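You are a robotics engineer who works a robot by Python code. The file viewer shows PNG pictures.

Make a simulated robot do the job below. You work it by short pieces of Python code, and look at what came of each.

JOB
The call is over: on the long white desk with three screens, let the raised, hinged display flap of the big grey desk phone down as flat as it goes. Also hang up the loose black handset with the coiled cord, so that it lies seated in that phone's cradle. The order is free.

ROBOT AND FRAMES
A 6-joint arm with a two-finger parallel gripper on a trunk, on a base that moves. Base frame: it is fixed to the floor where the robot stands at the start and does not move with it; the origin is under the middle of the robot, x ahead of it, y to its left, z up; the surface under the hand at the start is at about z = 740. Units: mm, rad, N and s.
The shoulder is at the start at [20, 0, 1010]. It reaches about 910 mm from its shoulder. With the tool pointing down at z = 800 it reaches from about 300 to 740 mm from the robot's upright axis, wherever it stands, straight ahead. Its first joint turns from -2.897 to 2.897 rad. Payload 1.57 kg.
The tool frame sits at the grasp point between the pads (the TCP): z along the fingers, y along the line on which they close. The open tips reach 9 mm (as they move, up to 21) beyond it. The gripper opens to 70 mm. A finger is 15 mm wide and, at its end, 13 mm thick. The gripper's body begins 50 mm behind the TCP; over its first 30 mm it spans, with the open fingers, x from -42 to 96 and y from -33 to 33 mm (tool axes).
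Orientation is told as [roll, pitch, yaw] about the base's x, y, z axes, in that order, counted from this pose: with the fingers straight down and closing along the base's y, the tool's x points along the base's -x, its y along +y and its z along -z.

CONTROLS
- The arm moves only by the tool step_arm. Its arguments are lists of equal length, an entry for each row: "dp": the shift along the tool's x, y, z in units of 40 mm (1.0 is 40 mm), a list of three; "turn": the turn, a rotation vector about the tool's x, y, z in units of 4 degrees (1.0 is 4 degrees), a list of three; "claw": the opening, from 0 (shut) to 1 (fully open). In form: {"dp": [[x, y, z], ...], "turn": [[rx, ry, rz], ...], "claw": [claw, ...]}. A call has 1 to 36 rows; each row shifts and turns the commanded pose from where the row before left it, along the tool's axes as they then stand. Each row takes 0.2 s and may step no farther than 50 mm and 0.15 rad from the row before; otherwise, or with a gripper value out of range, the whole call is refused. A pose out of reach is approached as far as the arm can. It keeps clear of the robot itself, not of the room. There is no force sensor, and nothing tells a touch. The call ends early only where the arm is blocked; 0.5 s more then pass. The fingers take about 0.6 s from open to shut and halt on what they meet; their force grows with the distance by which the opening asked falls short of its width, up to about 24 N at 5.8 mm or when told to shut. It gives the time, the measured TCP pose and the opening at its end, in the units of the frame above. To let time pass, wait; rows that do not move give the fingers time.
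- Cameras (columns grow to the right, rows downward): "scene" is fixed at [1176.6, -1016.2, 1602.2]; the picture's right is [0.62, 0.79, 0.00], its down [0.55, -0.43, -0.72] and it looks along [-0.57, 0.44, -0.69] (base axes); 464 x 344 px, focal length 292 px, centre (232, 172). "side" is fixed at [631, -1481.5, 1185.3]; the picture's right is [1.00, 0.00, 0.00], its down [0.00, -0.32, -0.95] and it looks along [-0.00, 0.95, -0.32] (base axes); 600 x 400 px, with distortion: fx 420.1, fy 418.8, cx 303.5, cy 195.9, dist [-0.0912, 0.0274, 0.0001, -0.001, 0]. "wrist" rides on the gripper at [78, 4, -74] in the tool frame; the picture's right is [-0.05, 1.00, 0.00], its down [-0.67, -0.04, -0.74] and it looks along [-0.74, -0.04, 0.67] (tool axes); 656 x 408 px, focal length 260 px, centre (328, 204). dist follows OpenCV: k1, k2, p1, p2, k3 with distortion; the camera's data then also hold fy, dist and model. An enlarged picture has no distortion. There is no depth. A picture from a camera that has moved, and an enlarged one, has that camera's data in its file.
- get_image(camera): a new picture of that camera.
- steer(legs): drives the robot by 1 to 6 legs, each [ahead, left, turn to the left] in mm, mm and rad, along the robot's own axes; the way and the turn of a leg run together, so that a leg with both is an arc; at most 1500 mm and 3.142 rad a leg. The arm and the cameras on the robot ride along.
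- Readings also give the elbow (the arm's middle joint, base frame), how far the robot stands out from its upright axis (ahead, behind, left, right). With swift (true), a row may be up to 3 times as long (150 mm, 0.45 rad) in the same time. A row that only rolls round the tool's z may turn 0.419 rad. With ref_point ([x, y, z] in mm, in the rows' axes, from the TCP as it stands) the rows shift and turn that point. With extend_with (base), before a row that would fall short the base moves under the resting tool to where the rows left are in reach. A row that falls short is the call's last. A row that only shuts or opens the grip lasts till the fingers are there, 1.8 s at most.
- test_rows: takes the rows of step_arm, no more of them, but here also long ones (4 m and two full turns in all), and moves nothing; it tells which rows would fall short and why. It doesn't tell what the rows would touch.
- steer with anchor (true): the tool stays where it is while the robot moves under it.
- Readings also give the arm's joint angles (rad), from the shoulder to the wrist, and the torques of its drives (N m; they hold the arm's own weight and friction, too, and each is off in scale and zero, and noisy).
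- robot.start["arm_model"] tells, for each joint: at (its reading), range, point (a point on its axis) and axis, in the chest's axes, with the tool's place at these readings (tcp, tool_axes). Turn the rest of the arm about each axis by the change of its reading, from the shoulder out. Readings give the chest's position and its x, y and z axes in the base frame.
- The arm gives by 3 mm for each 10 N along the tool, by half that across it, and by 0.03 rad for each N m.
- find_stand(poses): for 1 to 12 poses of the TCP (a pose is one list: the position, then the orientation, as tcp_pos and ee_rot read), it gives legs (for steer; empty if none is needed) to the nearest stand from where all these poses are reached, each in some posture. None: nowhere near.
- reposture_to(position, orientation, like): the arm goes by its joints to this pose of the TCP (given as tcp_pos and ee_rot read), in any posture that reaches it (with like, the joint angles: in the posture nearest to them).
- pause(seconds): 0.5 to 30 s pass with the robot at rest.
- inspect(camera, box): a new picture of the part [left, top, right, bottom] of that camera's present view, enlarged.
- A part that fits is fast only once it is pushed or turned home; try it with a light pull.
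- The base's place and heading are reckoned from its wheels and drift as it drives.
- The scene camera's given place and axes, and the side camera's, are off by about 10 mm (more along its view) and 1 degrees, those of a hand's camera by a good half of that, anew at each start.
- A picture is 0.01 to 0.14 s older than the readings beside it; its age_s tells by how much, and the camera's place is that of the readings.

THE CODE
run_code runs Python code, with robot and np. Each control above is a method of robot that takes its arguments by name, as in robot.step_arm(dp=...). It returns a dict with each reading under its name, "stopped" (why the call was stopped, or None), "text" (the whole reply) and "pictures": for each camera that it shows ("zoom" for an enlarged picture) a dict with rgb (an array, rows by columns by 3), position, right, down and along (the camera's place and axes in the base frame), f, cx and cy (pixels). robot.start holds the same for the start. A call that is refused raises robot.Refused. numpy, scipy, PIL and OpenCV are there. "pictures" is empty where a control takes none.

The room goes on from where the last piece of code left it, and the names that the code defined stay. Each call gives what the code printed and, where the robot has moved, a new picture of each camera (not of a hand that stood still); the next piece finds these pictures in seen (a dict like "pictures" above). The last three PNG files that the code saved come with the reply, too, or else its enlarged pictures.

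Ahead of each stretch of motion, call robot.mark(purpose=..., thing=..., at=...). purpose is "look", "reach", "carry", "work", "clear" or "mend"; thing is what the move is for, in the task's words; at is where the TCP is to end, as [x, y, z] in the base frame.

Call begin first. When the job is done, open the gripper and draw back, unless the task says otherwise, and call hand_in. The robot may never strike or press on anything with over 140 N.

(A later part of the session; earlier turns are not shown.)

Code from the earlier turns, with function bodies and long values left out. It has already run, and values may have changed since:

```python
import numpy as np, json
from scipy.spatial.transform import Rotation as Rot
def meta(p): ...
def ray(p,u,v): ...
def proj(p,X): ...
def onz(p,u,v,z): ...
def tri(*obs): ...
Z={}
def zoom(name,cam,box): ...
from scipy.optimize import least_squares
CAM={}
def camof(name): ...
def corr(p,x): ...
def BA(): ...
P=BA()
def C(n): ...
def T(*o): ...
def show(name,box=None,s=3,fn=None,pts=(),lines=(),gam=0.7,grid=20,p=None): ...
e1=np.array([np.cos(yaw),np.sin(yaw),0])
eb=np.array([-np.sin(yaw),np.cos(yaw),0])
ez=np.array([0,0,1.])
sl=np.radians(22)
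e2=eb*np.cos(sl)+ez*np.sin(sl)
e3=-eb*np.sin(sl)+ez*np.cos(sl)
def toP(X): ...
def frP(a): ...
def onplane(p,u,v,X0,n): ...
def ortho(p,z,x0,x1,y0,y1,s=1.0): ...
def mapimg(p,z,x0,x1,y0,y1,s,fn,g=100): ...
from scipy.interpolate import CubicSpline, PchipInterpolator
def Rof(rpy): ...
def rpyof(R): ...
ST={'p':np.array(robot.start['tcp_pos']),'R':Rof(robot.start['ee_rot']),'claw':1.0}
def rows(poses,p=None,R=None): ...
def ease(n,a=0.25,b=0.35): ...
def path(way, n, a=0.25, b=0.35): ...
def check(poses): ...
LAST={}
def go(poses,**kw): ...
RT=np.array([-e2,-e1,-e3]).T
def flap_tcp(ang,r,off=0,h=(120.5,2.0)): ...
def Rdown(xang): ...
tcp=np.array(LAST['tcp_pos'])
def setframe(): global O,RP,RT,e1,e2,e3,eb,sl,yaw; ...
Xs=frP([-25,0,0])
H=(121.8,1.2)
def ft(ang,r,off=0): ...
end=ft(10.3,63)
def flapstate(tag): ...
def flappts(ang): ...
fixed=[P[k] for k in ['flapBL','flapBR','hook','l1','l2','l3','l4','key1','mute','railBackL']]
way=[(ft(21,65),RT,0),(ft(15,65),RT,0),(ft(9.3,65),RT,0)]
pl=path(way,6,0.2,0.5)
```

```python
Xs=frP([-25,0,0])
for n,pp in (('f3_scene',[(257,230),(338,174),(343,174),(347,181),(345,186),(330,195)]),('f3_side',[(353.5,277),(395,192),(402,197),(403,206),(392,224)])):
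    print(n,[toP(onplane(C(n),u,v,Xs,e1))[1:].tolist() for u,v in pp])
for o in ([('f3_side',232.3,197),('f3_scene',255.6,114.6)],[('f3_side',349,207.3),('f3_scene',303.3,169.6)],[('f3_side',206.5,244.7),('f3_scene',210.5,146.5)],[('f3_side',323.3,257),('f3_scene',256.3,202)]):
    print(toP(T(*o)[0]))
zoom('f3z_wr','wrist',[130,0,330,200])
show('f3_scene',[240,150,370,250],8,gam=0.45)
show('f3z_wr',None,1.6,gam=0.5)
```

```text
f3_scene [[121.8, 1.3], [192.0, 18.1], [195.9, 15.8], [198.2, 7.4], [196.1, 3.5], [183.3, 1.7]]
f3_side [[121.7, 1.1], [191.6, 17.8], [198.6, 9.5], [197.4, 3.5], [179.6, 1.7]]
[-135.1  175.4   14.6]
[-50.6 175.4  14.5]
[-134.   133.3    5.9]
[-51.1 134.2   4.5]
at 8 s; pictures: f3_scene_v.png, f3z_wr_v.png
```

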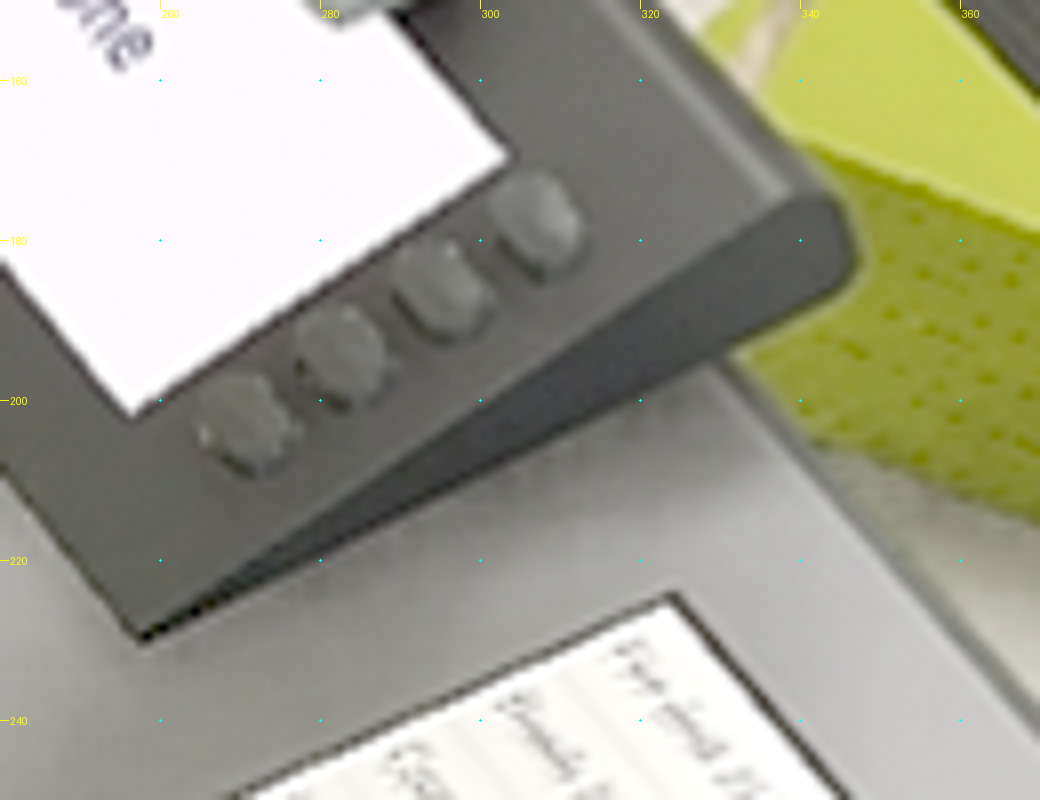

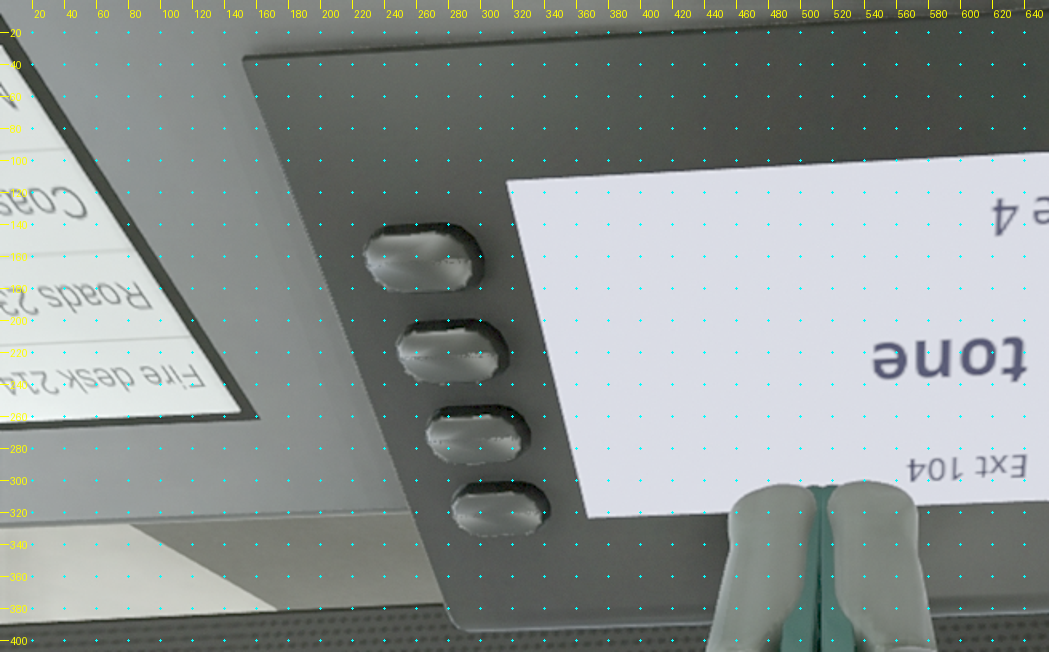

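```python
hs,hc,hw=C('h_side'),C('h_scene'),C('h_wr')
mapimg(hc,762,600,900,-1100,-820,3,'maph.png',20)
ha=np.radians(20.0);hx=np.array([np.cos(ha),np.sin(ha),0]);hy=np.array([-np.sin(ha),np.cos(ha),0]);H0=np.array([743.,-950,740])
def toH(X): return np.array([(X-H0)@hx,(X-H0)@hy,X[2]-740]).round(1)
print('side near profile')
for (u,v),w in [((100,314),-20),((191,292),-20),((204,275),-21),((217,253),-18),((270,231),-17),((370,203),-17),((422,197),-19),((476,212),-20),((511,204),-19),((220,242),-22),((425,185),-23),((483,193),-25),((521,183),-22),((103,297),-24)]:
    print((u,v),toH(onplane(hs,u,v,H0+w*hy,hy)))
print('side far top');print([toH(onplane(hs,u,v,H0+17*hy,hy)).tolist() for u,v in [(60,205),(76,193),(170,160),(280,131),(390,108),(457,103),(476,112)]])
print('wr near');print([toH(onplane(hw,u,v,H0+19*hy,hy)).tolist() for u,v in [(150,75),(230,125),(236,138),(232,158),(270,190),(360,249),(403,270),(462,281),(489,298),(494,308)]])
print('wr far top');print([toH(onplane(hw,u,v,H0-17*hy,hy)).tolist() for u,v in [(76,120),(87,138),(170,196),(270,262),(360,313),(425,341),(443,341)]])
print('scene');print([toH(onz(hc,u,v,z)).tolist() for u,v,z in [(55,112,762),(97,58,762),(113,58,765),(150,80,767),(200,117,772),(250,153,772),(300,181,768),(339,209,762),(346,222,752),(303,286,748),(268,266,750),(235,235,762),(170,185,765),(115,151,762),(68,131,753),(327,254,752)]])
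AM=robot.start['arm_model']
def fk(q):
    M=np.eye(4)
    for i in range(7):
        ax=np.array(AM['axis'][i]);
        if not ax.any(): continue
        R=Rot.from_rotvec(ax/np.linalg.norm(ax)*(q[i]-AM['at'][i])).as_matrix();pt=np.array(AM['point'][i])
        A=np.eye(4);A[:3,:3]=R;A[:3,3]=pt-R@pt;M=M@A
    return M[:3,:3]@AM['tcp']+M[:3,3]+[0,0,1009.4],M[:3,:3]@np.array(AM['tool_axes']).T
print(fk(LAST['joint angles'])[0],LAST['tcp_pos'])
def Rz(a): return Rot.from_euler('z',a).as_matrix()
def ik(p,R,stand,q0):
    B=Rz(stand[2]);pl_=B.T@(p-[stand[0],stand[1],0]);Rl=B.T@R;idx=[0,1,3,4,5,6]
    def f(x):
        q=np.zeros(7);q[idx]=x;a,A=fk(q);return np.r_[a-pl_,300*Rot.from_matrix(A@Rl.T).as_rotvec()]
    s=least_squares(f,np.array(q0)[idx]);q=np.zeros(7);q[idx]=s.x;return q.round(2),round(s.cost,2)
stand=(185,-605,0.39)
for nm,p_,R_,q0 in (('pick',H0+[0,0,38],Rdown(ha),[.9,.8,0,1.3,0,1,2.2]),('above',H0+[0,0,260],Rdown(ha),[.9,.8,0,1.3,0,1,2.2]),('seat',frP([-181,90,22]),RT,[-.9,.8,0,1.3,0,1,0]),('over',frP([-181,90,140]),RT,[-.9,.8,0,1.3,0,1,0])):
    print(nm,p_,ik(p_,R_,stand,q0))
```

```text
side near profile
(100, 314) [-97.3 -20.    2.5]
(191, 292) [-58.9 -20.    1.2]
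(204, 275) [-54.1 -21.    8.8]
(217, 253) [-47.2 -18.   14.8]
(270, 231) [-23.5 -17.   17.8]
(370, 203) [ 21.9 -17.   18.7]
(422, 197) [ 45.2 -19.   16.8]
(476, 212) [ 72.  -20.    2.8]
(511, 204) [ 90.3 -19.    1.1]
(220, 242) [-48.3 -22.   23.6]
(425, 185) [ 43.1 -23.   26.3]
(483, 193) [ 70.4 -25.   16.6]
(521, 183) [ 91.6 -22.   13.6]
(103, 297) [-98.  -24.   14.1]
side far top
[[-99.5, 17.0, 24.9], [-92.7, 17.0, 28.8], [-51.6, 17.0, 33.8], [-1.4, 17.0, 35.1], [51.7, 17.0, 33.5], [85.9, 17.0, 27.7], [96.4, 17.0, 20.5]]
wr near
[[-96.7, 19.0, 7.5], [-59.3, 19.0, 5.5], [-53.5, 19.0, 9.9], [-48.6, 19.0, 21.0], [-27.2, 19.0, 24.4], [21.8, 19.0, 24.3], [44.5, 19.0, 20.5], [72.0, 19.0, 5.1], [89.2, 19.0, 4.3], [94.6, 19.0, 8.1]]
wr far top
[[-97.8, -17.0, 27.9], [-89.6, -17.0, 33.0], [-48.9, -17.0, 35.9], [3.3, -17.0, 37.8], [52.2, -17.0, 35.2], [87.8, -17.0, 28.4], [95.6, -17.0, 22.1]]
scene
[[-95.6, -25.8, 22.0], [-100.7, 14.3, 22.0], [-90.5, 18.9, 25.0], [-59.0, 19.8, 27.0], [-13.4, 16.7, 32.0], [27.5, 15.6, 32.0], [62.2, 19.4, 28.0], [90.1, 20.3, 22.0], [94.9, 19.3, 12.0], [96.0, -22.0, 8.0], [72.3, -24.6, 10.0], [49.0, -24.0, 22.0], [-2.2, -22.8, 25.0], [-46.4, -24.3, 22.0], [-84.8, -28.3, 13.0], [97.4, -1.4, 12.0]]
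[462.042  59.966 883.88 ] [464.0, 60.4, 881.2]
pick [ 743. -950.  778.] (array([ 0.97,  1.07,  0.  ,  1.15, -0.  ,  0.93,  2.22]), np.float64(0.0))
above [ 743. -950. 1000.] (array([ 0.97,  0.81,  0.  ,  0.99, -0.  ,  1.35,  2.21]), np.float64(0.0))
seat [346.176  27.733 835.169] (array([-0.98,  0.81,  0.  ,  1.53, -0.18,  0.43,  0.35]), np.float64(0.0))
over [328.849 -12.933 944.576] (array([-0.99,  0.53,  0.  ,  1.67, -0.15,  0.57,  0.33]), np.float64(0.0))
at 8 s; pictures: maph.png
```

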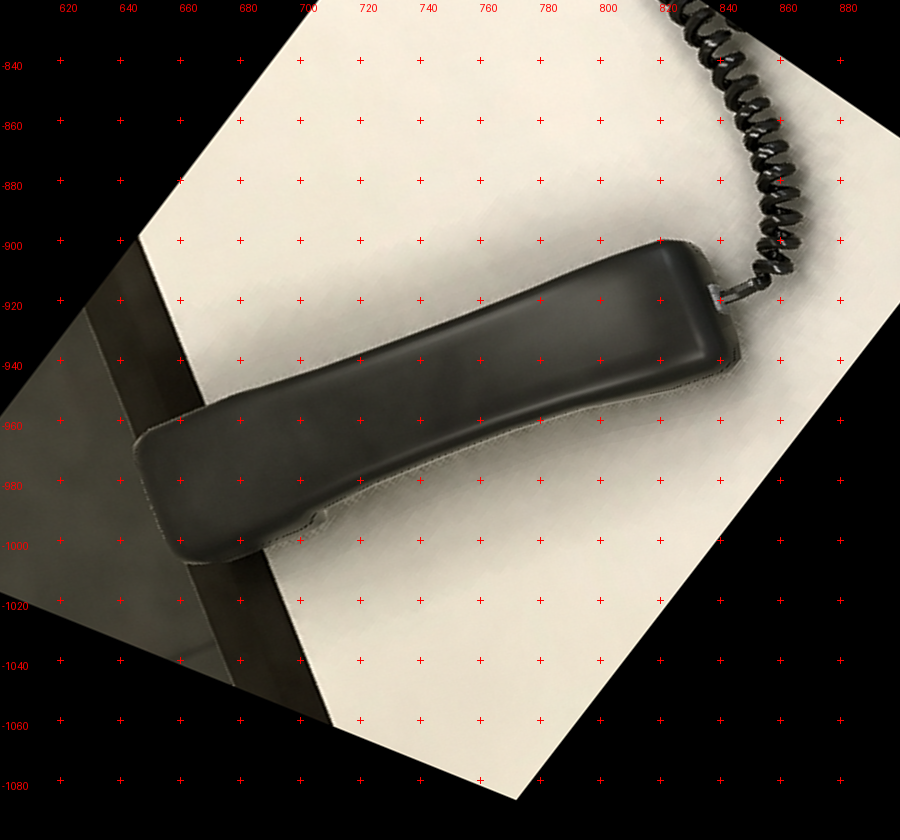

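```python
HC=H0-2.5*hx-2.5*hy
pg=HC+[0,0,175]
pd=Rz(-stand[2])@(pg-[stand[0],stand[1],0]); xang_end=ha-stand[2]
print(pd)
def Rtilt(xang,tilt):
    return Rdown(xang)@Rot.from_rotvec([0,-tilt,0]).as_matrix()
xa0=np.arctan2(-eb[1],-eb[0])%(2*np.pi)
print(np.abs(Rtilt(xa0,sl)-RT).max())
n=36
p0=ST['p'];W=np.array([p0,p0+35*e3,p0+75*e3-25*e2+[0,0,8],[405,-200,975],[395,-400,955],pd])
tk=np.array([0,3.5,8,18,27,36.]);fp=PchipInterpolator(tk,W)
t=np.arange(1,n+1)
v=np.clip(np.minimum((t-1.5)/3,(n+0.9-t)/2.5),0,1);s=np.cumsum(v)/v.sum()
sm=lambda x:(lambda y:y*y*(3-2*y))(np.clip(x,0,1))
pl=[(fp(k),Rtilt(xa0+(xang_end-xa0)*s[i],sl*(1-sm((k-3)/28))),float(sm((k-12)/16))) for i,k in enumerate(t)]
tt=check(pl)
```

```text
[ 382.334 -533.634  915.   ]
2.220446049250313e-16
rows 36 max step 25.5 max turn 0.135
every row is in reach
at 8 s; pictures: scene, wrist, side
```

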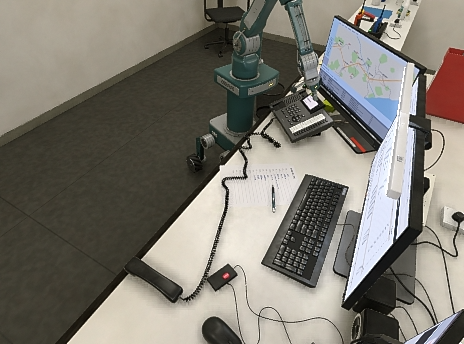

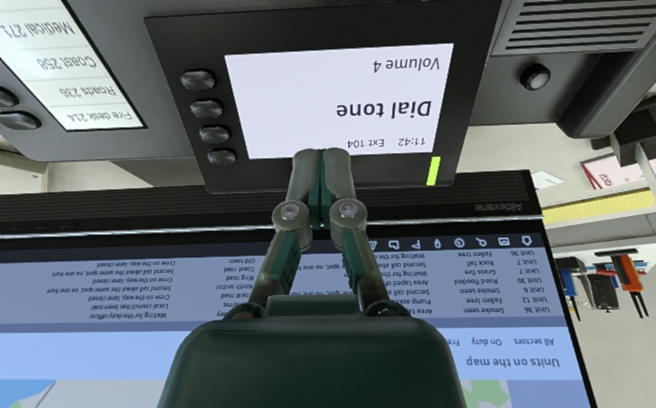

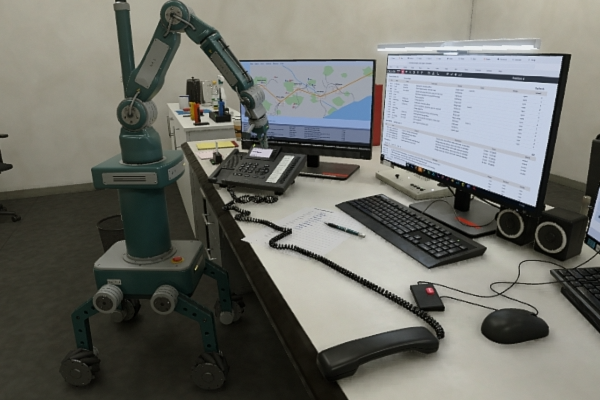

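```python
up=ST['p']+55*e3-8*e2
robot.mark(purpose='clear',thing='display flap of the desk phone',at=up.round(0).tolist())
r=go(path([(up,RT,0)],3,0.4,0.2))
n=33
W=np.array([up,[425,-40,965],[405,-200,975],[395,-400,955],pd]);fp=PchipInterpolator(np.array([0,6,14,23,33.]),W)
s=ease(n,0.07,0.09)
pl=[(fp(k+1),Rtilt(xa0+(xang_end-xa0)*s[k],sl*(1-sm((k+1)/28))),float(sm((k-8)/16))) for k in range(n)]
tt=check(pl)
robot.mark(purpose='reach',thing='black handset',at=(HC+[0,0,38]).round(0).tolist())
r=go(pl)
zoom('f4_side','side',[215,115,315,181]);zoom('f4_scene','scene',[268,76,345,133])
show('f4_side',[160,130,480,330],3.4,pts=fixed+flappts(14));show('f4_scene',[170,80,390,280],4.5,pts=fixed+flappts(14),gam=0.55)
```

```text
clock: 9.2
tcp_pos: [451.9, 35.9, 924.3]
ee_rot: [0.001, -0.385, 1.167]
gripper_width: 0.0
joint angles: [0.077, 0.286, 0.0, 2.133, 0.6, 0.684, -1.709]
joint torques: [0.95, -15.42, -0.35, -7.63, 0.43, 0.22, -0.06]
elbow: [158.1, -9.9, 1345.0]
joints allow a turn about the tool's z of: [4.712, -1.222]
robot x, y, heading: [-0.1, -2.0, -0.001]
stands out: [489.0, 374.0, 330.0, 316.0]
chest position: [0.9, 1.7, 1009.3]
chest axes: [[1.0, 0.0001, -0.0011], [-0.0001, 1.0, -0.0006], [0.0011, 0.0006, 1.0]]
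cmd [453.2  36.5 926.2] [ 0.    -0.384  1.168] err [-1.3 -0.6 -1.9] stopped None
rows 33 max step 24.2 max turn 0.143
every row is in reach
clock: 16.3
tcp_pos: [381.8, -534.2, 912.8]
ee_rot: [-0.004, -0.002, 3.099]
gripper_width: 69.0
joint angles: [0.977, 0.867, 0.0, 1.115, 0.002, 1.161, 2.206]
joint torques: [0.45, -26.88, -0.22, -8.79, 0.1, 0.03, -0.14]
elbow: [186.1, -250.7, 1212.4]
joints allow a turn about the tool's z of: [0.698, -5.061]
robot x, y, heading: [-0.1, -2.1, -0.001]
stands out: [488.0, 373.0, 330.0, 591.0]
chest position: [0.8, -0.1, 1008.2]
chest axes: [[1.0, 0.0, -0.0011], [0.0, 1.0, 0.0015], [0.0011, -0.0015, 1.0]]
cmd [ 382.3 -533.6  915. ] [0.    0.    3.101] err [-0.5 -0.6 -2.2] stopped None
at 16 s; pictures: scene, wrist, side, f4_side_v.png, f4_scene_v.png
```

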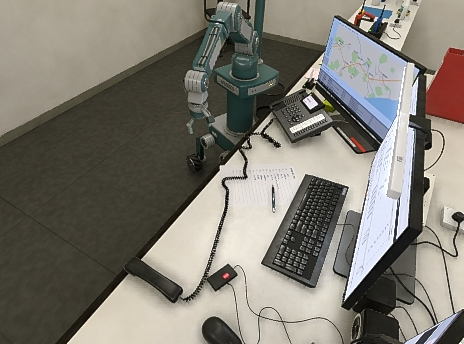

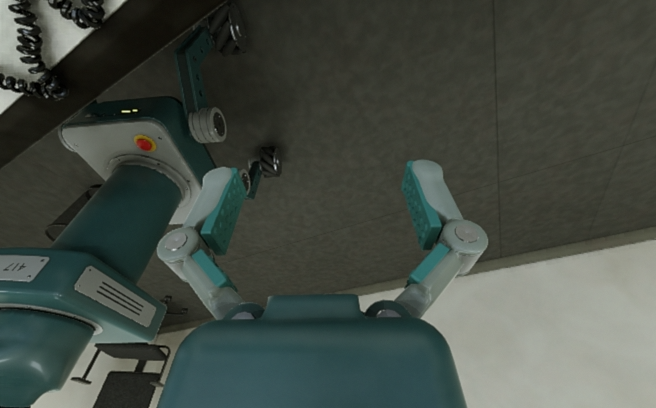

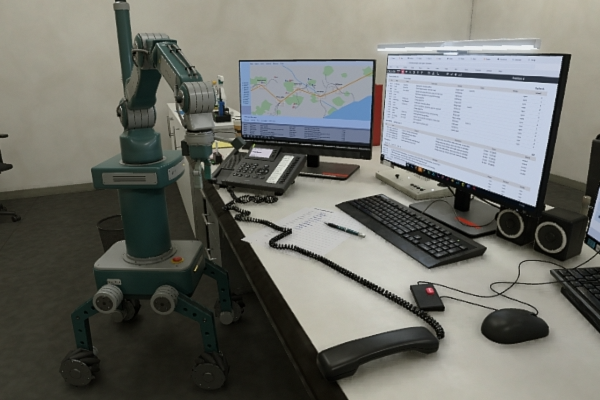

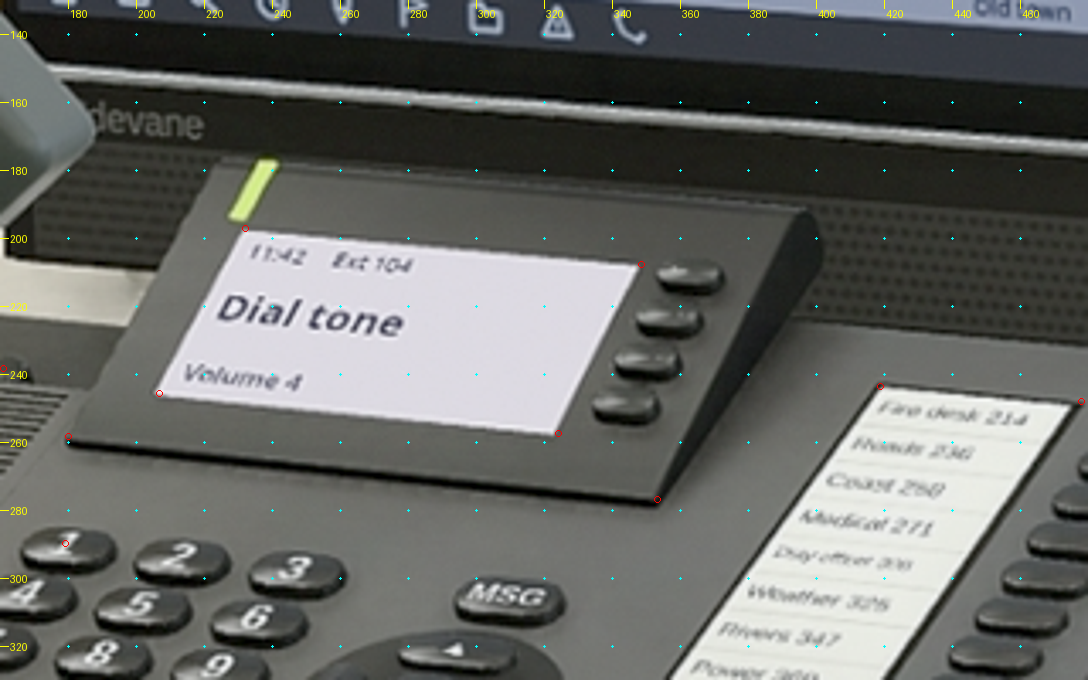

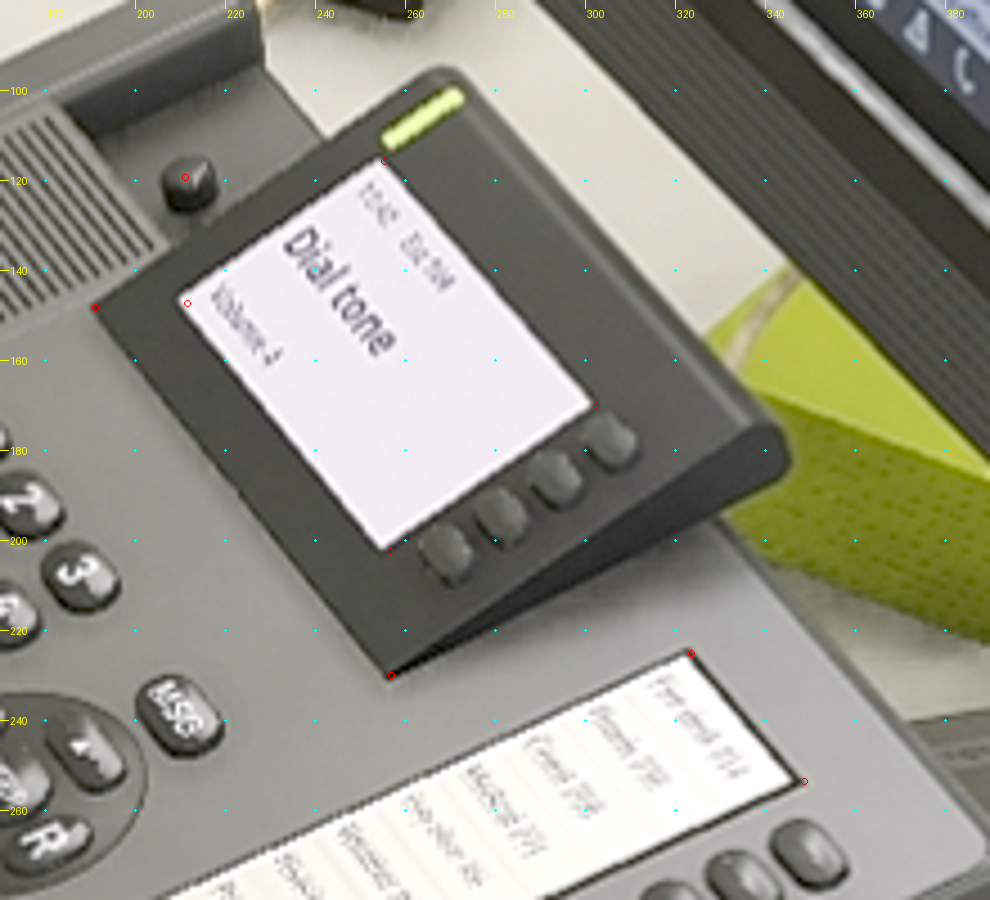

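```python
th=stand[2];M=np.array([[np.sin(th),-(1-np.cos(th))],[1-np.cos(th),np.sin(th)]])/th
v=np.linalg.solve(M,np.array(stand[:2])-[0,-2]);print(v)
r=robot.steer(legs=[[float(v[0]),float(v[1]),th]]);LAST.clear();LAST.update(r);print(r['text'],r['stopped'])
ST['p']=np.array(r['tcp_pos'],float);ST['R']=Rof(r['ee_rot'])
```

```text
[  65.064 -631.413]
clock: 19.9
tcp_pos: [748.4, -940.9, 913.9]
ee_rot: [-0.003, -0.002, -2.776]
gripper_width: 69.0
joint angles: [0.976, 0.86, 0.0, 1.124, -0.002, 1.157, 2.206]
joint torques: [1.4, -25.8, -0.36, -8.88, 0.28, 0.13, -0.16]
elbow: [459.3, -754.7, 1216.7]
robot x, y, heading: [188.8, -602.1, 0.403]
stands out: [488.0, 372.0, 322.0, 590.0]
chest position: [189.2, -600.9, 1008.9]
chest axes: [[0.9194, 0.3932, -0.0011], [-0.3932, 0.9194, 0.002], [0.0018, -0.0014, 1.0]] None
at 20 s; pictures: scene, wrist, side
```

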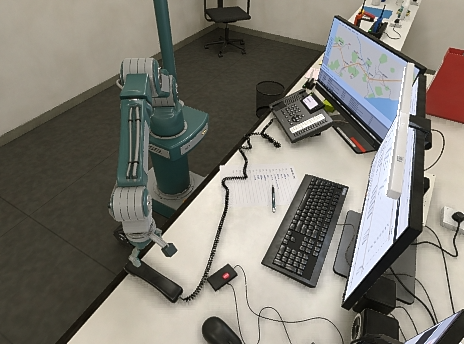

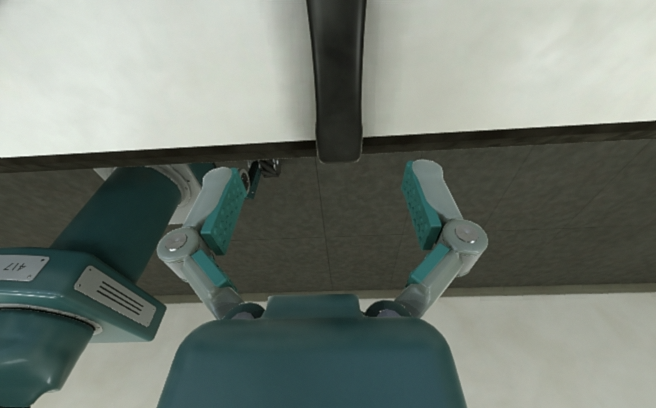

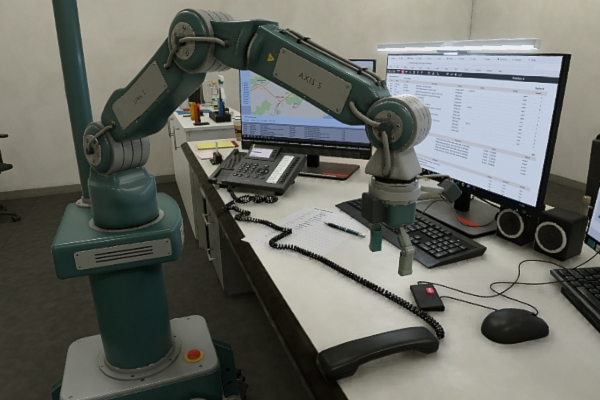

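```python
zoom('h2_wr','wrist',[200,0,480,175]);zoom('g2_side','side',[340,200,460,290]);zoom('g2_scene','scene',[110,220,200,290])
Z['h2f_wr']=robot.get_image(camera='wrist')['pictures']['wrist']
tcp=np.array(LAST['tcp_pos']);Rc=Rof(LAST['ee_rot'])
tips=[tcp+Rc@[x,y,9] for x in(-7.5,7.5) for y in(-35,35,-48,48)]
def hpts(c=HC,ax=hx,ay=hy,az=ez):
    return [c+x*ax+y*ay+z*az for x,w,z in((-98.5,20,20),(-56,24,22),(-20,20.5,28),(0,20,28),(30,20.5,28),(72,24,16),(98.5,20,14)) for y in(-w,w)]
show('h2_wr',None,1.8,pts=hpts());show('g2_side',None,1.8,pts=tips);show('g2_scene',None,2.4,pts=tips+hpts())
w=corr(Z['h2f_wr'],CAM['wrist'])
print([onz(w,u,v,740).round(1) for u,v in [(0,158),(300,141),(656,120)]])
```

```text
[array([ 512. , -604.3,  740. ]), array([ 648.3, -942.5,  740. ]), array([  789.2, -1289.3,   740. ])]
at 20 s; pictures: h2_wr_v.png, g2_side_v.png, g2_scene_v.png
```

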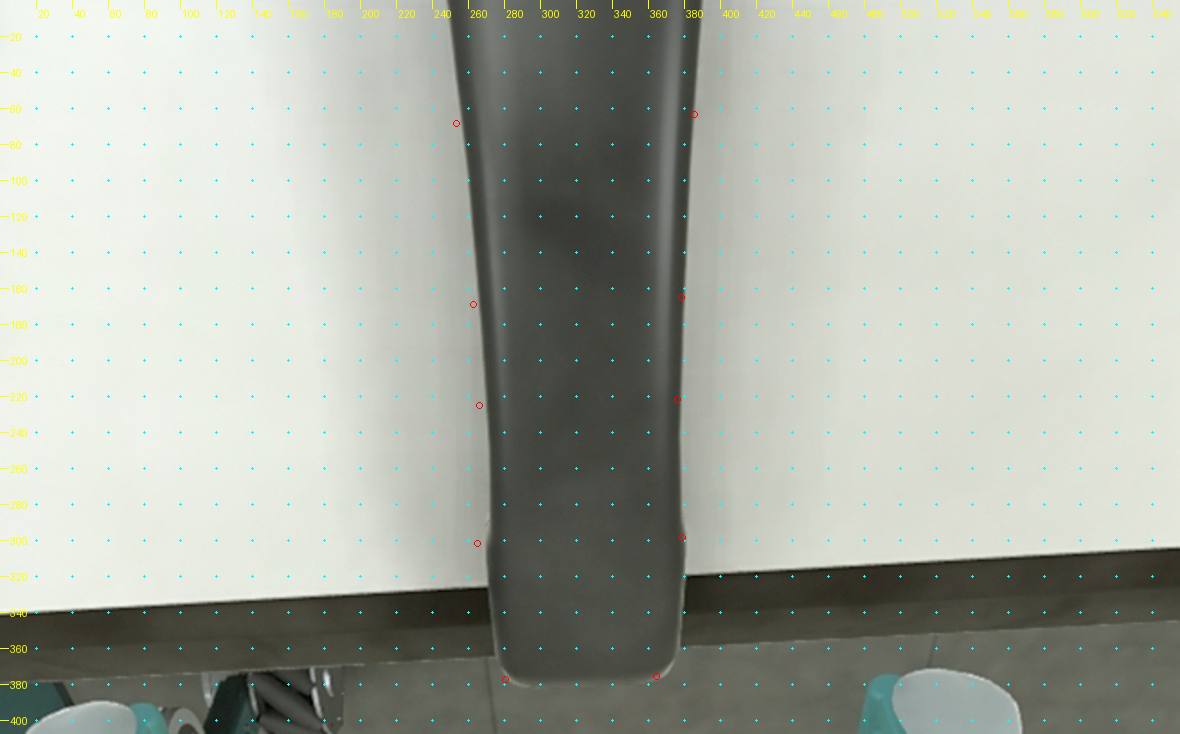

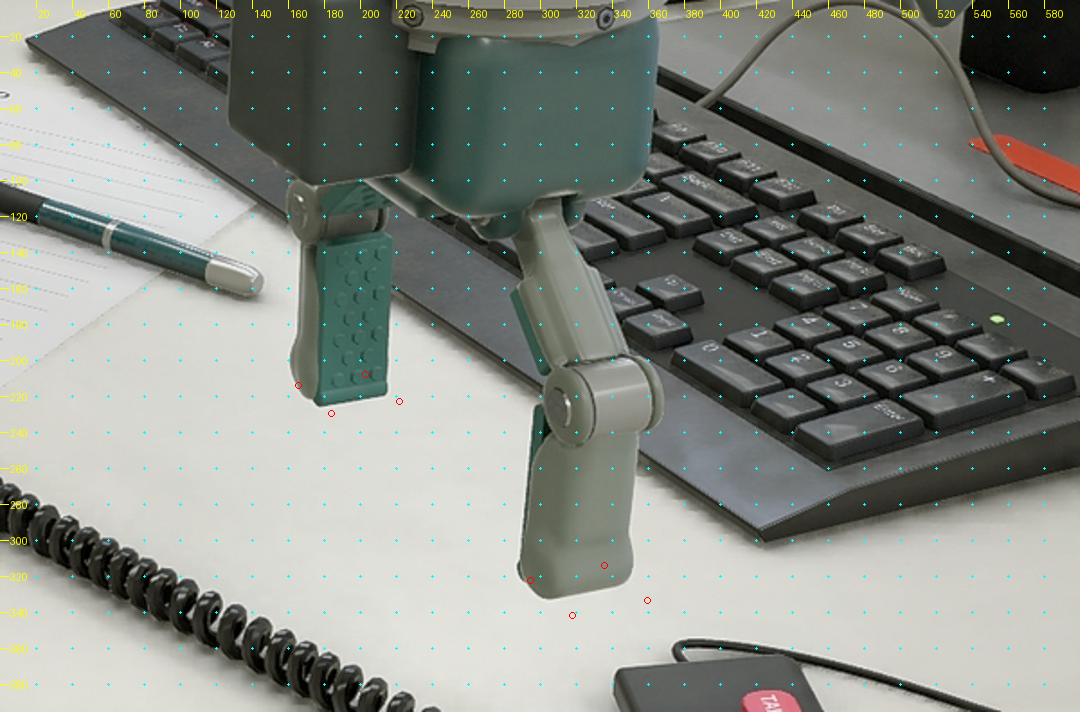

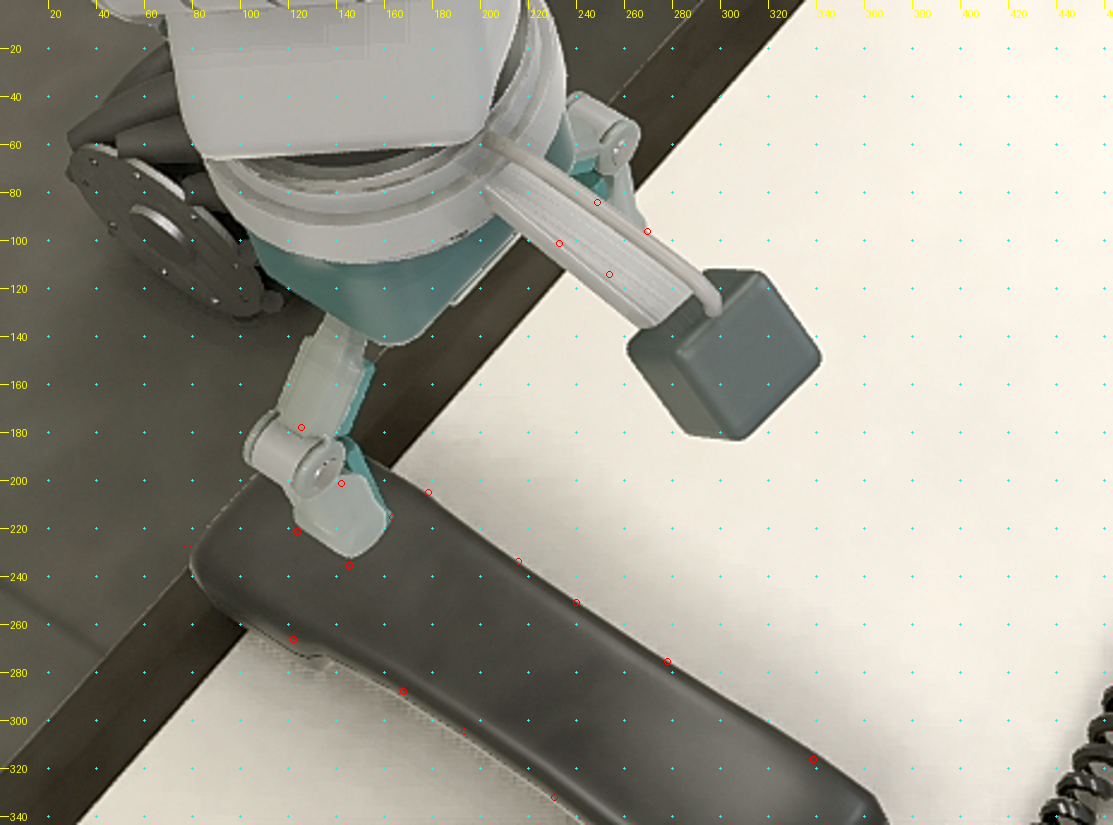

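```python
ha2=np.radians(20.4);HC2=HC-0.9*hy-1.0*hx
gp=HC2+[0,0,36.0];RG=Rdown(ha2)
robot.mark(purpose='reach',thing='black handset',at=gp.round(0).tolist())
pl=path([(gp+[0,0,50],RG,0.85),(gp,RG,0.85)],8,0.2,0.5)
check(pl)
r=go(pl)
zoom('g3_side','side',[305,290,455,390]);Z['g3_wr']=robot.get_image(camera='wrist')['pictures']['wrist']
show('g3_side',None,1.8,gam=0.6)
```

```text
rows 8 max step 25.1 max turn 0.003
every row is in reach
clock: 22.5
tcp_pos: [739.8, -954.2, 775.0]
ee_rot: [-0.002, -0.004, -2.786]
gripper_width: 59.7
joint angles: [1.0, 1.063, 0.0, 1.152, -0.002, 0.93, 2.19]
joint torques: [0.63, -27.28, -0.27, -8.52, 0.16, 0.17, -0.05]
elbow: [483.3, -779.6, 1154.8]
joints allow a turn about the tool's z of: [0.698, -5.061]
robot x, y, heading: [187.3, -602.6, 0.408]
stands out: [476.0, 372.0, 321.0, 602.0]
chest position: [189.3, -601.1, 1008.9]
chest axes: [[0.9195, 0.3931, -0.0011], [-0.3931, 0.9195, 0.0016], [0.0016, -0.0011, 1.0]]
cmd [ 740.9 -954.4  776. ] [ 0.     0.    -2.786] err [-1.1  0.2 -1. ] stopped None
at 22 s; pictures: scene, wrist, side, g3_side_v.png
```

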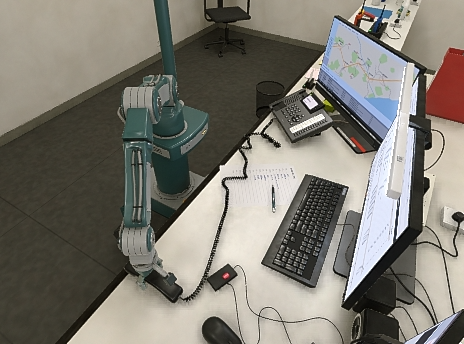

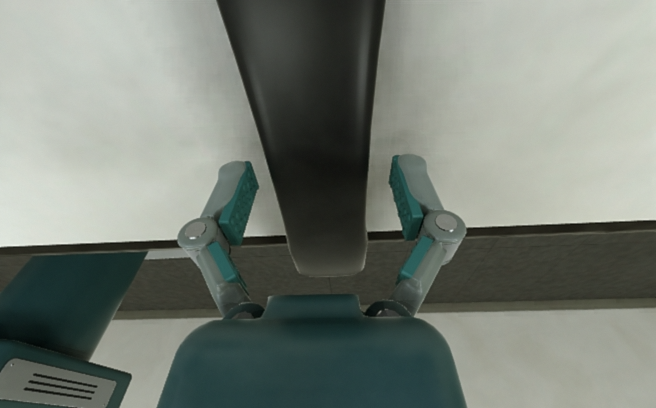

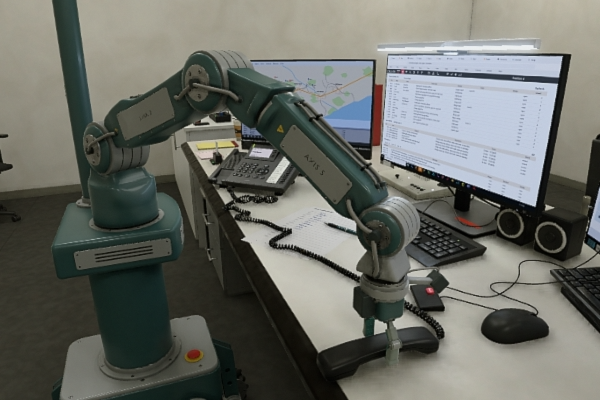

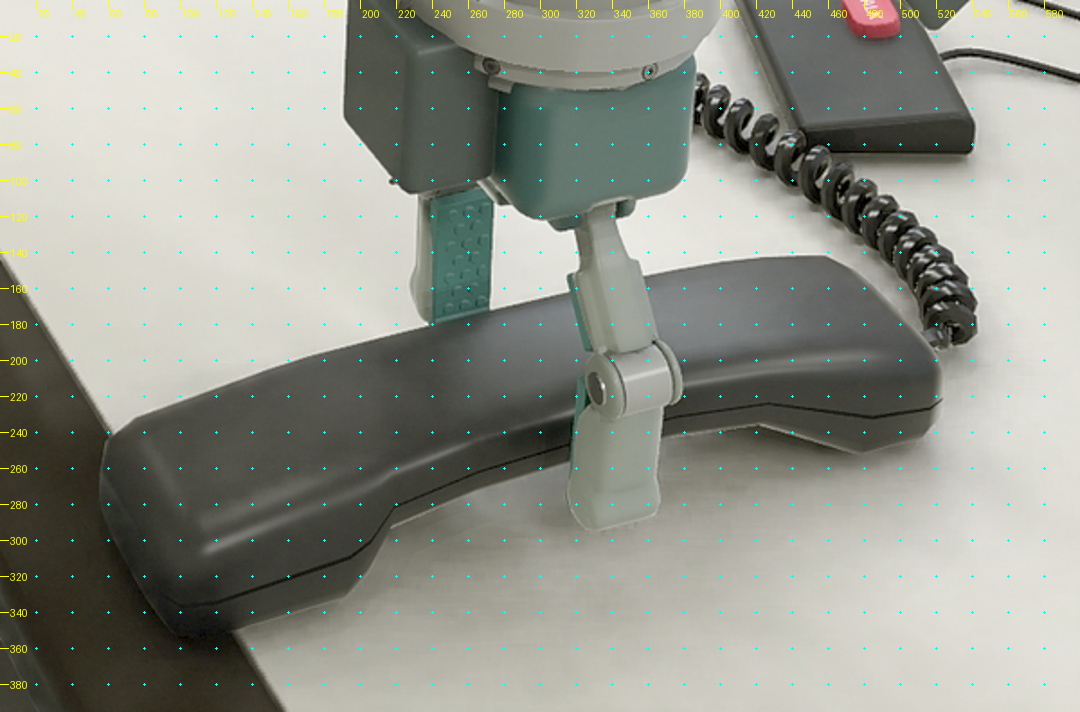

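```python
q=ST['p']-1.7*RG[:,1]
r=go([(q,RG,0.6),(q,RG,0.0)])
zoom('g4_side','side',[305,290,455,390]);Z['g4_wr']=robot.get_image(camera='wrist')['pictures']['wrist']
GP=np.array(r['tcp_pos']);GR=Rof(r['ee_rot'])
show('g4_side',None,1.8,gam=0.6);show('g4_wr',[180,0,480,320],3,gam=0.6,pts=hpts(HC2,np.array([np.cos(ha2),np.sin(ha2),0]),np.array([-np.sin(ha2),np.cos(ha2),0])))
```

```text
clock: 23.5
tcp_pos: [738.6, -953.0, 776.6]
ee_rot: [0.004, 0.001, -2.785]
gripper_width: 42.9
joint angles: [0.998, 1.052, 0.0, 1.169, -0.002, 0.916, 2.192]
joint torques: [1.28, -27.13, -0.63, -8.52, 0.03, 0.18, -0.04]
elbow: [480.9, -778.8, 1155.1]
joints allow a turn about the tool's z of: [0.698, -5.061]
robot x, y, heading: [187.3, -602.6, 0.408]
stands out: [475.0, 372.0, 321.0, 599.0]
chest position: [189.4, -601.2, 1008.9]
chest axes: [[0.9195, 0.3932, -0.0011], [-0.3932, 0.9195, 0.0016], [0.0016, -0.0011, 1.0]]
cmd [ 740.3 -952.8  776. ] [ 0.     0.    -2.786] err [-1.7 -0.2  0.6] stopped None
at 24 s; pictures: scene, wrist, side, g4_side_v.png, g4_wr_v.png
```

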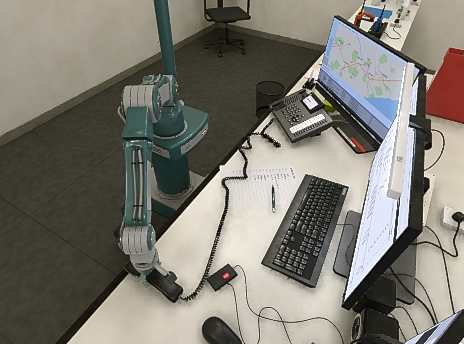

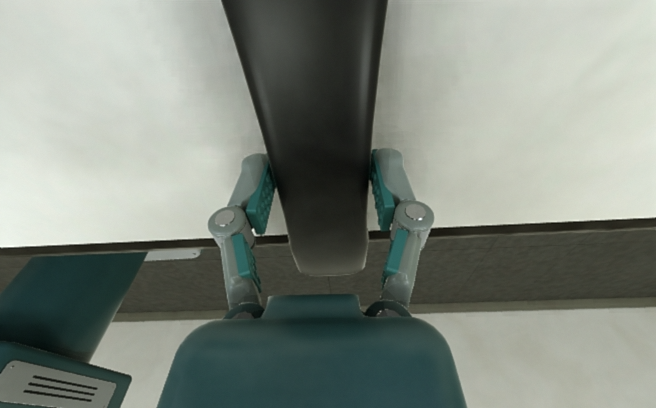

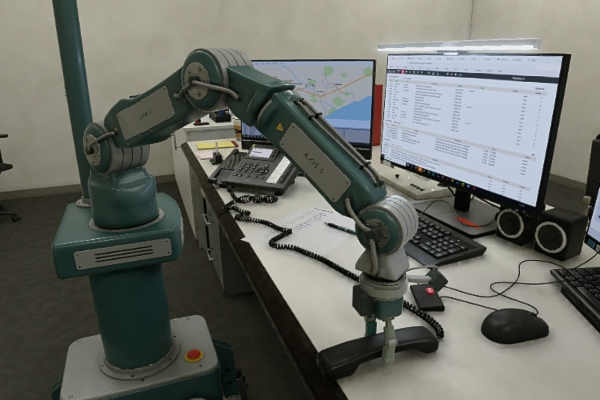

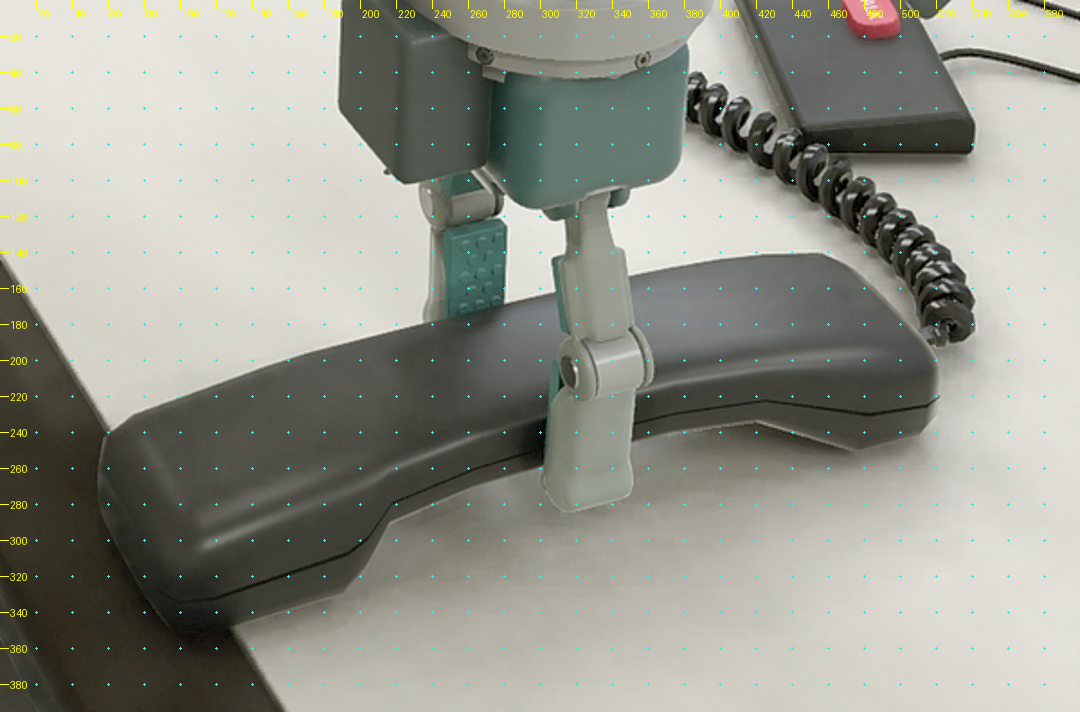

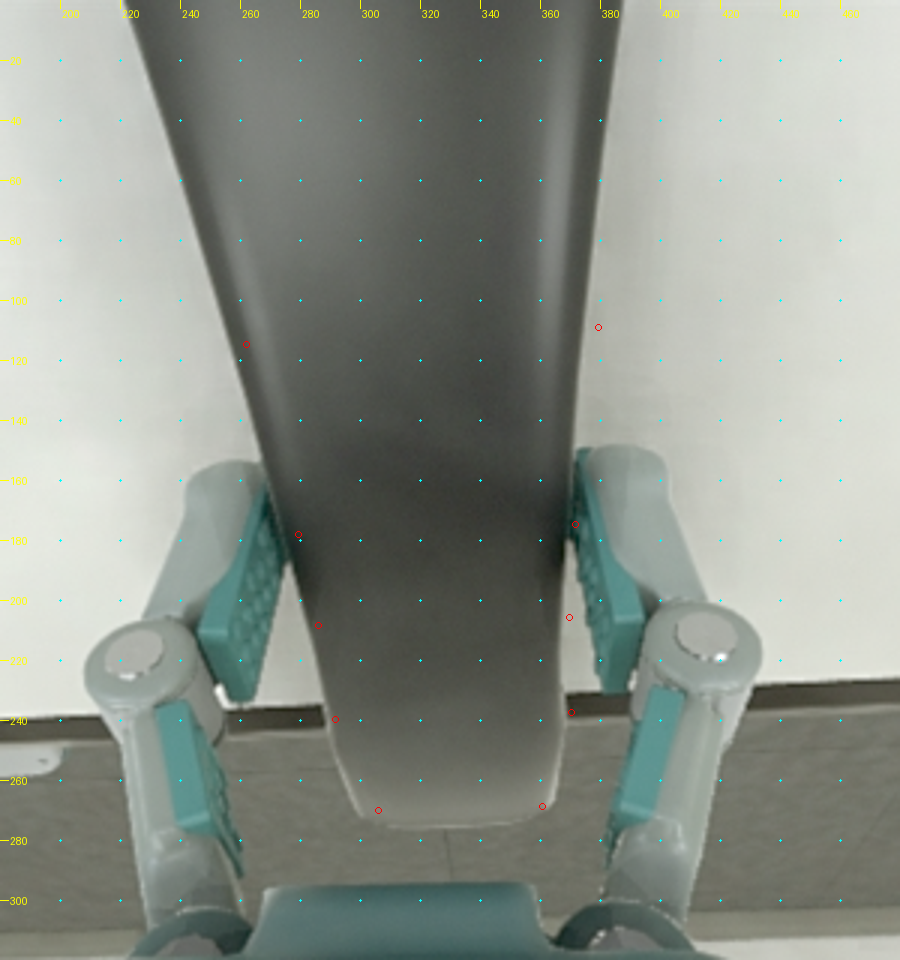

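```python
g=C('g4_side');ax=GR[:,0];ay=-GR[:,1]
def toG(X): return np.array([(X-GP)@ax,(X-GP)@ay,X[2]-740]).round(1)
print('finger',[toG(onplane(g,u,v,GP-33*ay,ay)).tolist() for u,v in [(309,270),(351,264),(330,280)]])
print('handset',[toG(onplane(g,u,v,GP+w_*ay,ay)).tolist() for u,v,w_ in [(219,279,-22),(425,223,-23),(521,221,-21),(189,329,-20),(474,250,-20),(101,334,-22)]])
nD=np.array([0.923,0.385,0]);aD=np.array([0.385,-0.923,0])
AD=lambda a,d,z:nD*(219+d)+aD*a+[0,0,z]
adof=lambda X:np.array([X@aD,X@nD-219,X[2]]).round(0)
hover=frP([-182,86,22+52]);print(adof(ST['p']),adof(hover))
keys=[(0,ST['p'],20.4,0),(2.5,AD(1153,94,808),23,0),(7,AD(1065,85,882),52,0),(13,AD(890,120,950),100,0),(19,AD(690,200,975),150,3),(25,AD(470,240,975),199,11),(31,AD(270,185,950),237,20),(36,AD(140,116,912),np.degrees(xa0),22),(38,hover,np.degrees(xa0),22)]
tk=[k[0] for k in keys];fp=PchipInterpolator(tk,[k[1] for k in keys]);fa=PchipInterpolator(tk,[k[2:] for k in keys])
def cpose(t):
    a_,t_=np.radians(fa(t));return (fp(t),Rtilt(a_,t_),0.0)
pl1=[cpose(t) for t in 17*ease(19,0,0.15)]
pl2=[cpose(t) for t in 17+21*ease(25,0.12,0.2)]
for q,Q,_ in (pl1+pl2)[::3]: print(adof(q),'mouth',adof(q+Q@[98,0,25]),'ear',adof(q+Q@[-98,0,36]))
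check(pl1)
r_=rows(pl2,pl1[-1][0],pl1[-1][1]);print(40*np.linalg.norm(r_['dp'],axis=1).max(),np.radians(4)*np.linalg.norm(r_['turn'],axis=1).max())
print(robot.test_rows(**rows((pl1+pl2)[1::2]))['text'])
```

```text
finger [[-12.2, -33.0, 29.8], [6.5, -33.0, 27.3], [-2.5, -33.0, 22.4]]
handset [[-44.8, -22.0, 26.4], [46.8, -23.0, 27.9], [96.0, -21.0, 14.0], [-55.8, -20.0, 4.5], [74.6, -20.0, 4.7], [-93.8, -22.0, 15.5]]
[1164.   97.  776.] [123.  94. 882.]
[1162.   97.  788.] mouth [1165.  194.  763.] ear [1159.   -1.  752.]
[1136.   90.  829.] mouth [1126.  188.  804.] ear [1146.   -7.  793.]
[1071.   85.  878.] mouth [1026.  172.  853.] ear [1116.   -2.  842.]
[995.  93. 917.] mouth [921. 157. 892.] ear [1069.   29.  881.]
[905. 115. 947.] mouth [812. 143. 922.] ear [999.  86. 911.]
[814. 150. 964.] mouth [717. 138. 938.] ear [911. 163. 929.]
[759. 173. 971.] mouth [668. 138. 944.] ear [851. 208. 938.]
[698. 197. 975.] mouth [619. 141. 945.] ear [779. 255. 944.]
[591. 227. 975.] mouth [544. 145. 940.] ear [641. 315. 950.]
[482. 240. 975.] mouth [472. 148. 933.] ear [493. 342. 957.]
[381. 227. 968.] mouth [404. 142. 918.] ear [353. 327. 960.]
[284. 191. 953.] mouth [329. 120. 896.] ear [227. 278. 952.]
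[194. 151. 934.] mouth [249.  90. 875.] ear [126. 230. 937.]
[136. 112. 908.] mouth [193.  53. 848.] ear [ 63. 186. 911.]
[124.  95. 884.] mouth [181.  37. 824.] ear [ 51. 170. 887.]
rows 19 max step 34.7 max turn 0.14
every row is in reach
38.07308470521017 0.1472999641855033
every row is in reach
at 24 s; pictures: scene, wrist, side
```

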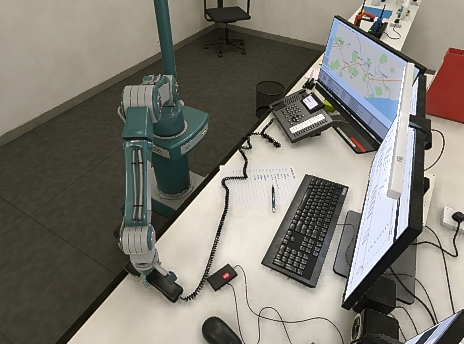

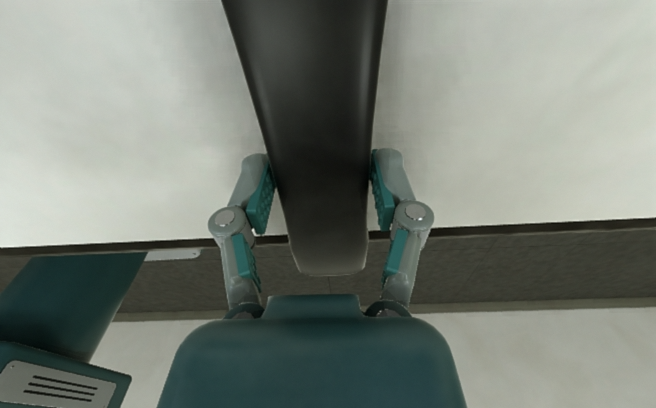

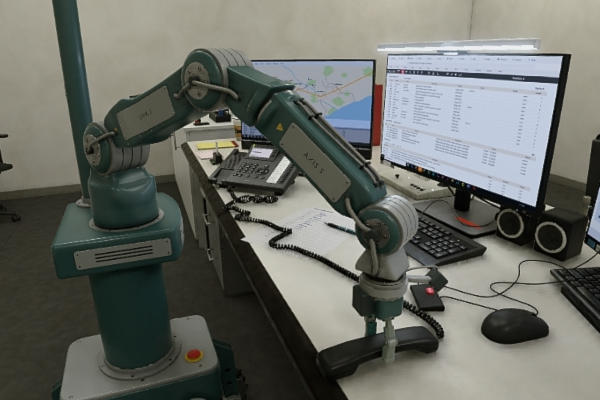

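```python
seatp=frP([-182,91,22])
robot.mark(purpose='carry',thing='black handset',at=seatp.round(0).tolist())
r=go(pl1)
zoom('c1_side','side',[200,130,500,330]);zoom('c1_scene','scene',[130,110,350,320])
```

```text
clock: 28.2
tcp_pos: [652.4, -550.4, 970.7]
ee_rot: [0.002, -0.025, -0.817]
gripper_width: 42.9
joint angles: [0.302, 0.279, 0.0, 1.936, -0.023, 0.909, 0.93]
joint torques: [0.97, -16.87, -0.14, -8.58, 0.24, 0.04, -0.11]
elbow: [340.7, -580.8, 1348.0]
joints allow a turn about the tool's z of: [1.92, -3.84]
robot x, y, heading: [187.3, -602.6, 0.408]
stands out: [501.0, 373.0, 321.0, 335.0]
chest position: [188.4, -601.0, 1009.5]
chest axes: [[0.9195, 0.3932, -0.0012], [-0.3932, 0.9195, -0.0002], [0.001, 0.0006, 1.0]]
cmd [ 653.7 -549.2  971.2] [ 0.    -0.028 -0.815] err [-1.3 -1.2 -0.5] stopped None
at 28 s; pictures: scene, wrist, side, 070_zoom.png, 071_zoom.png
```

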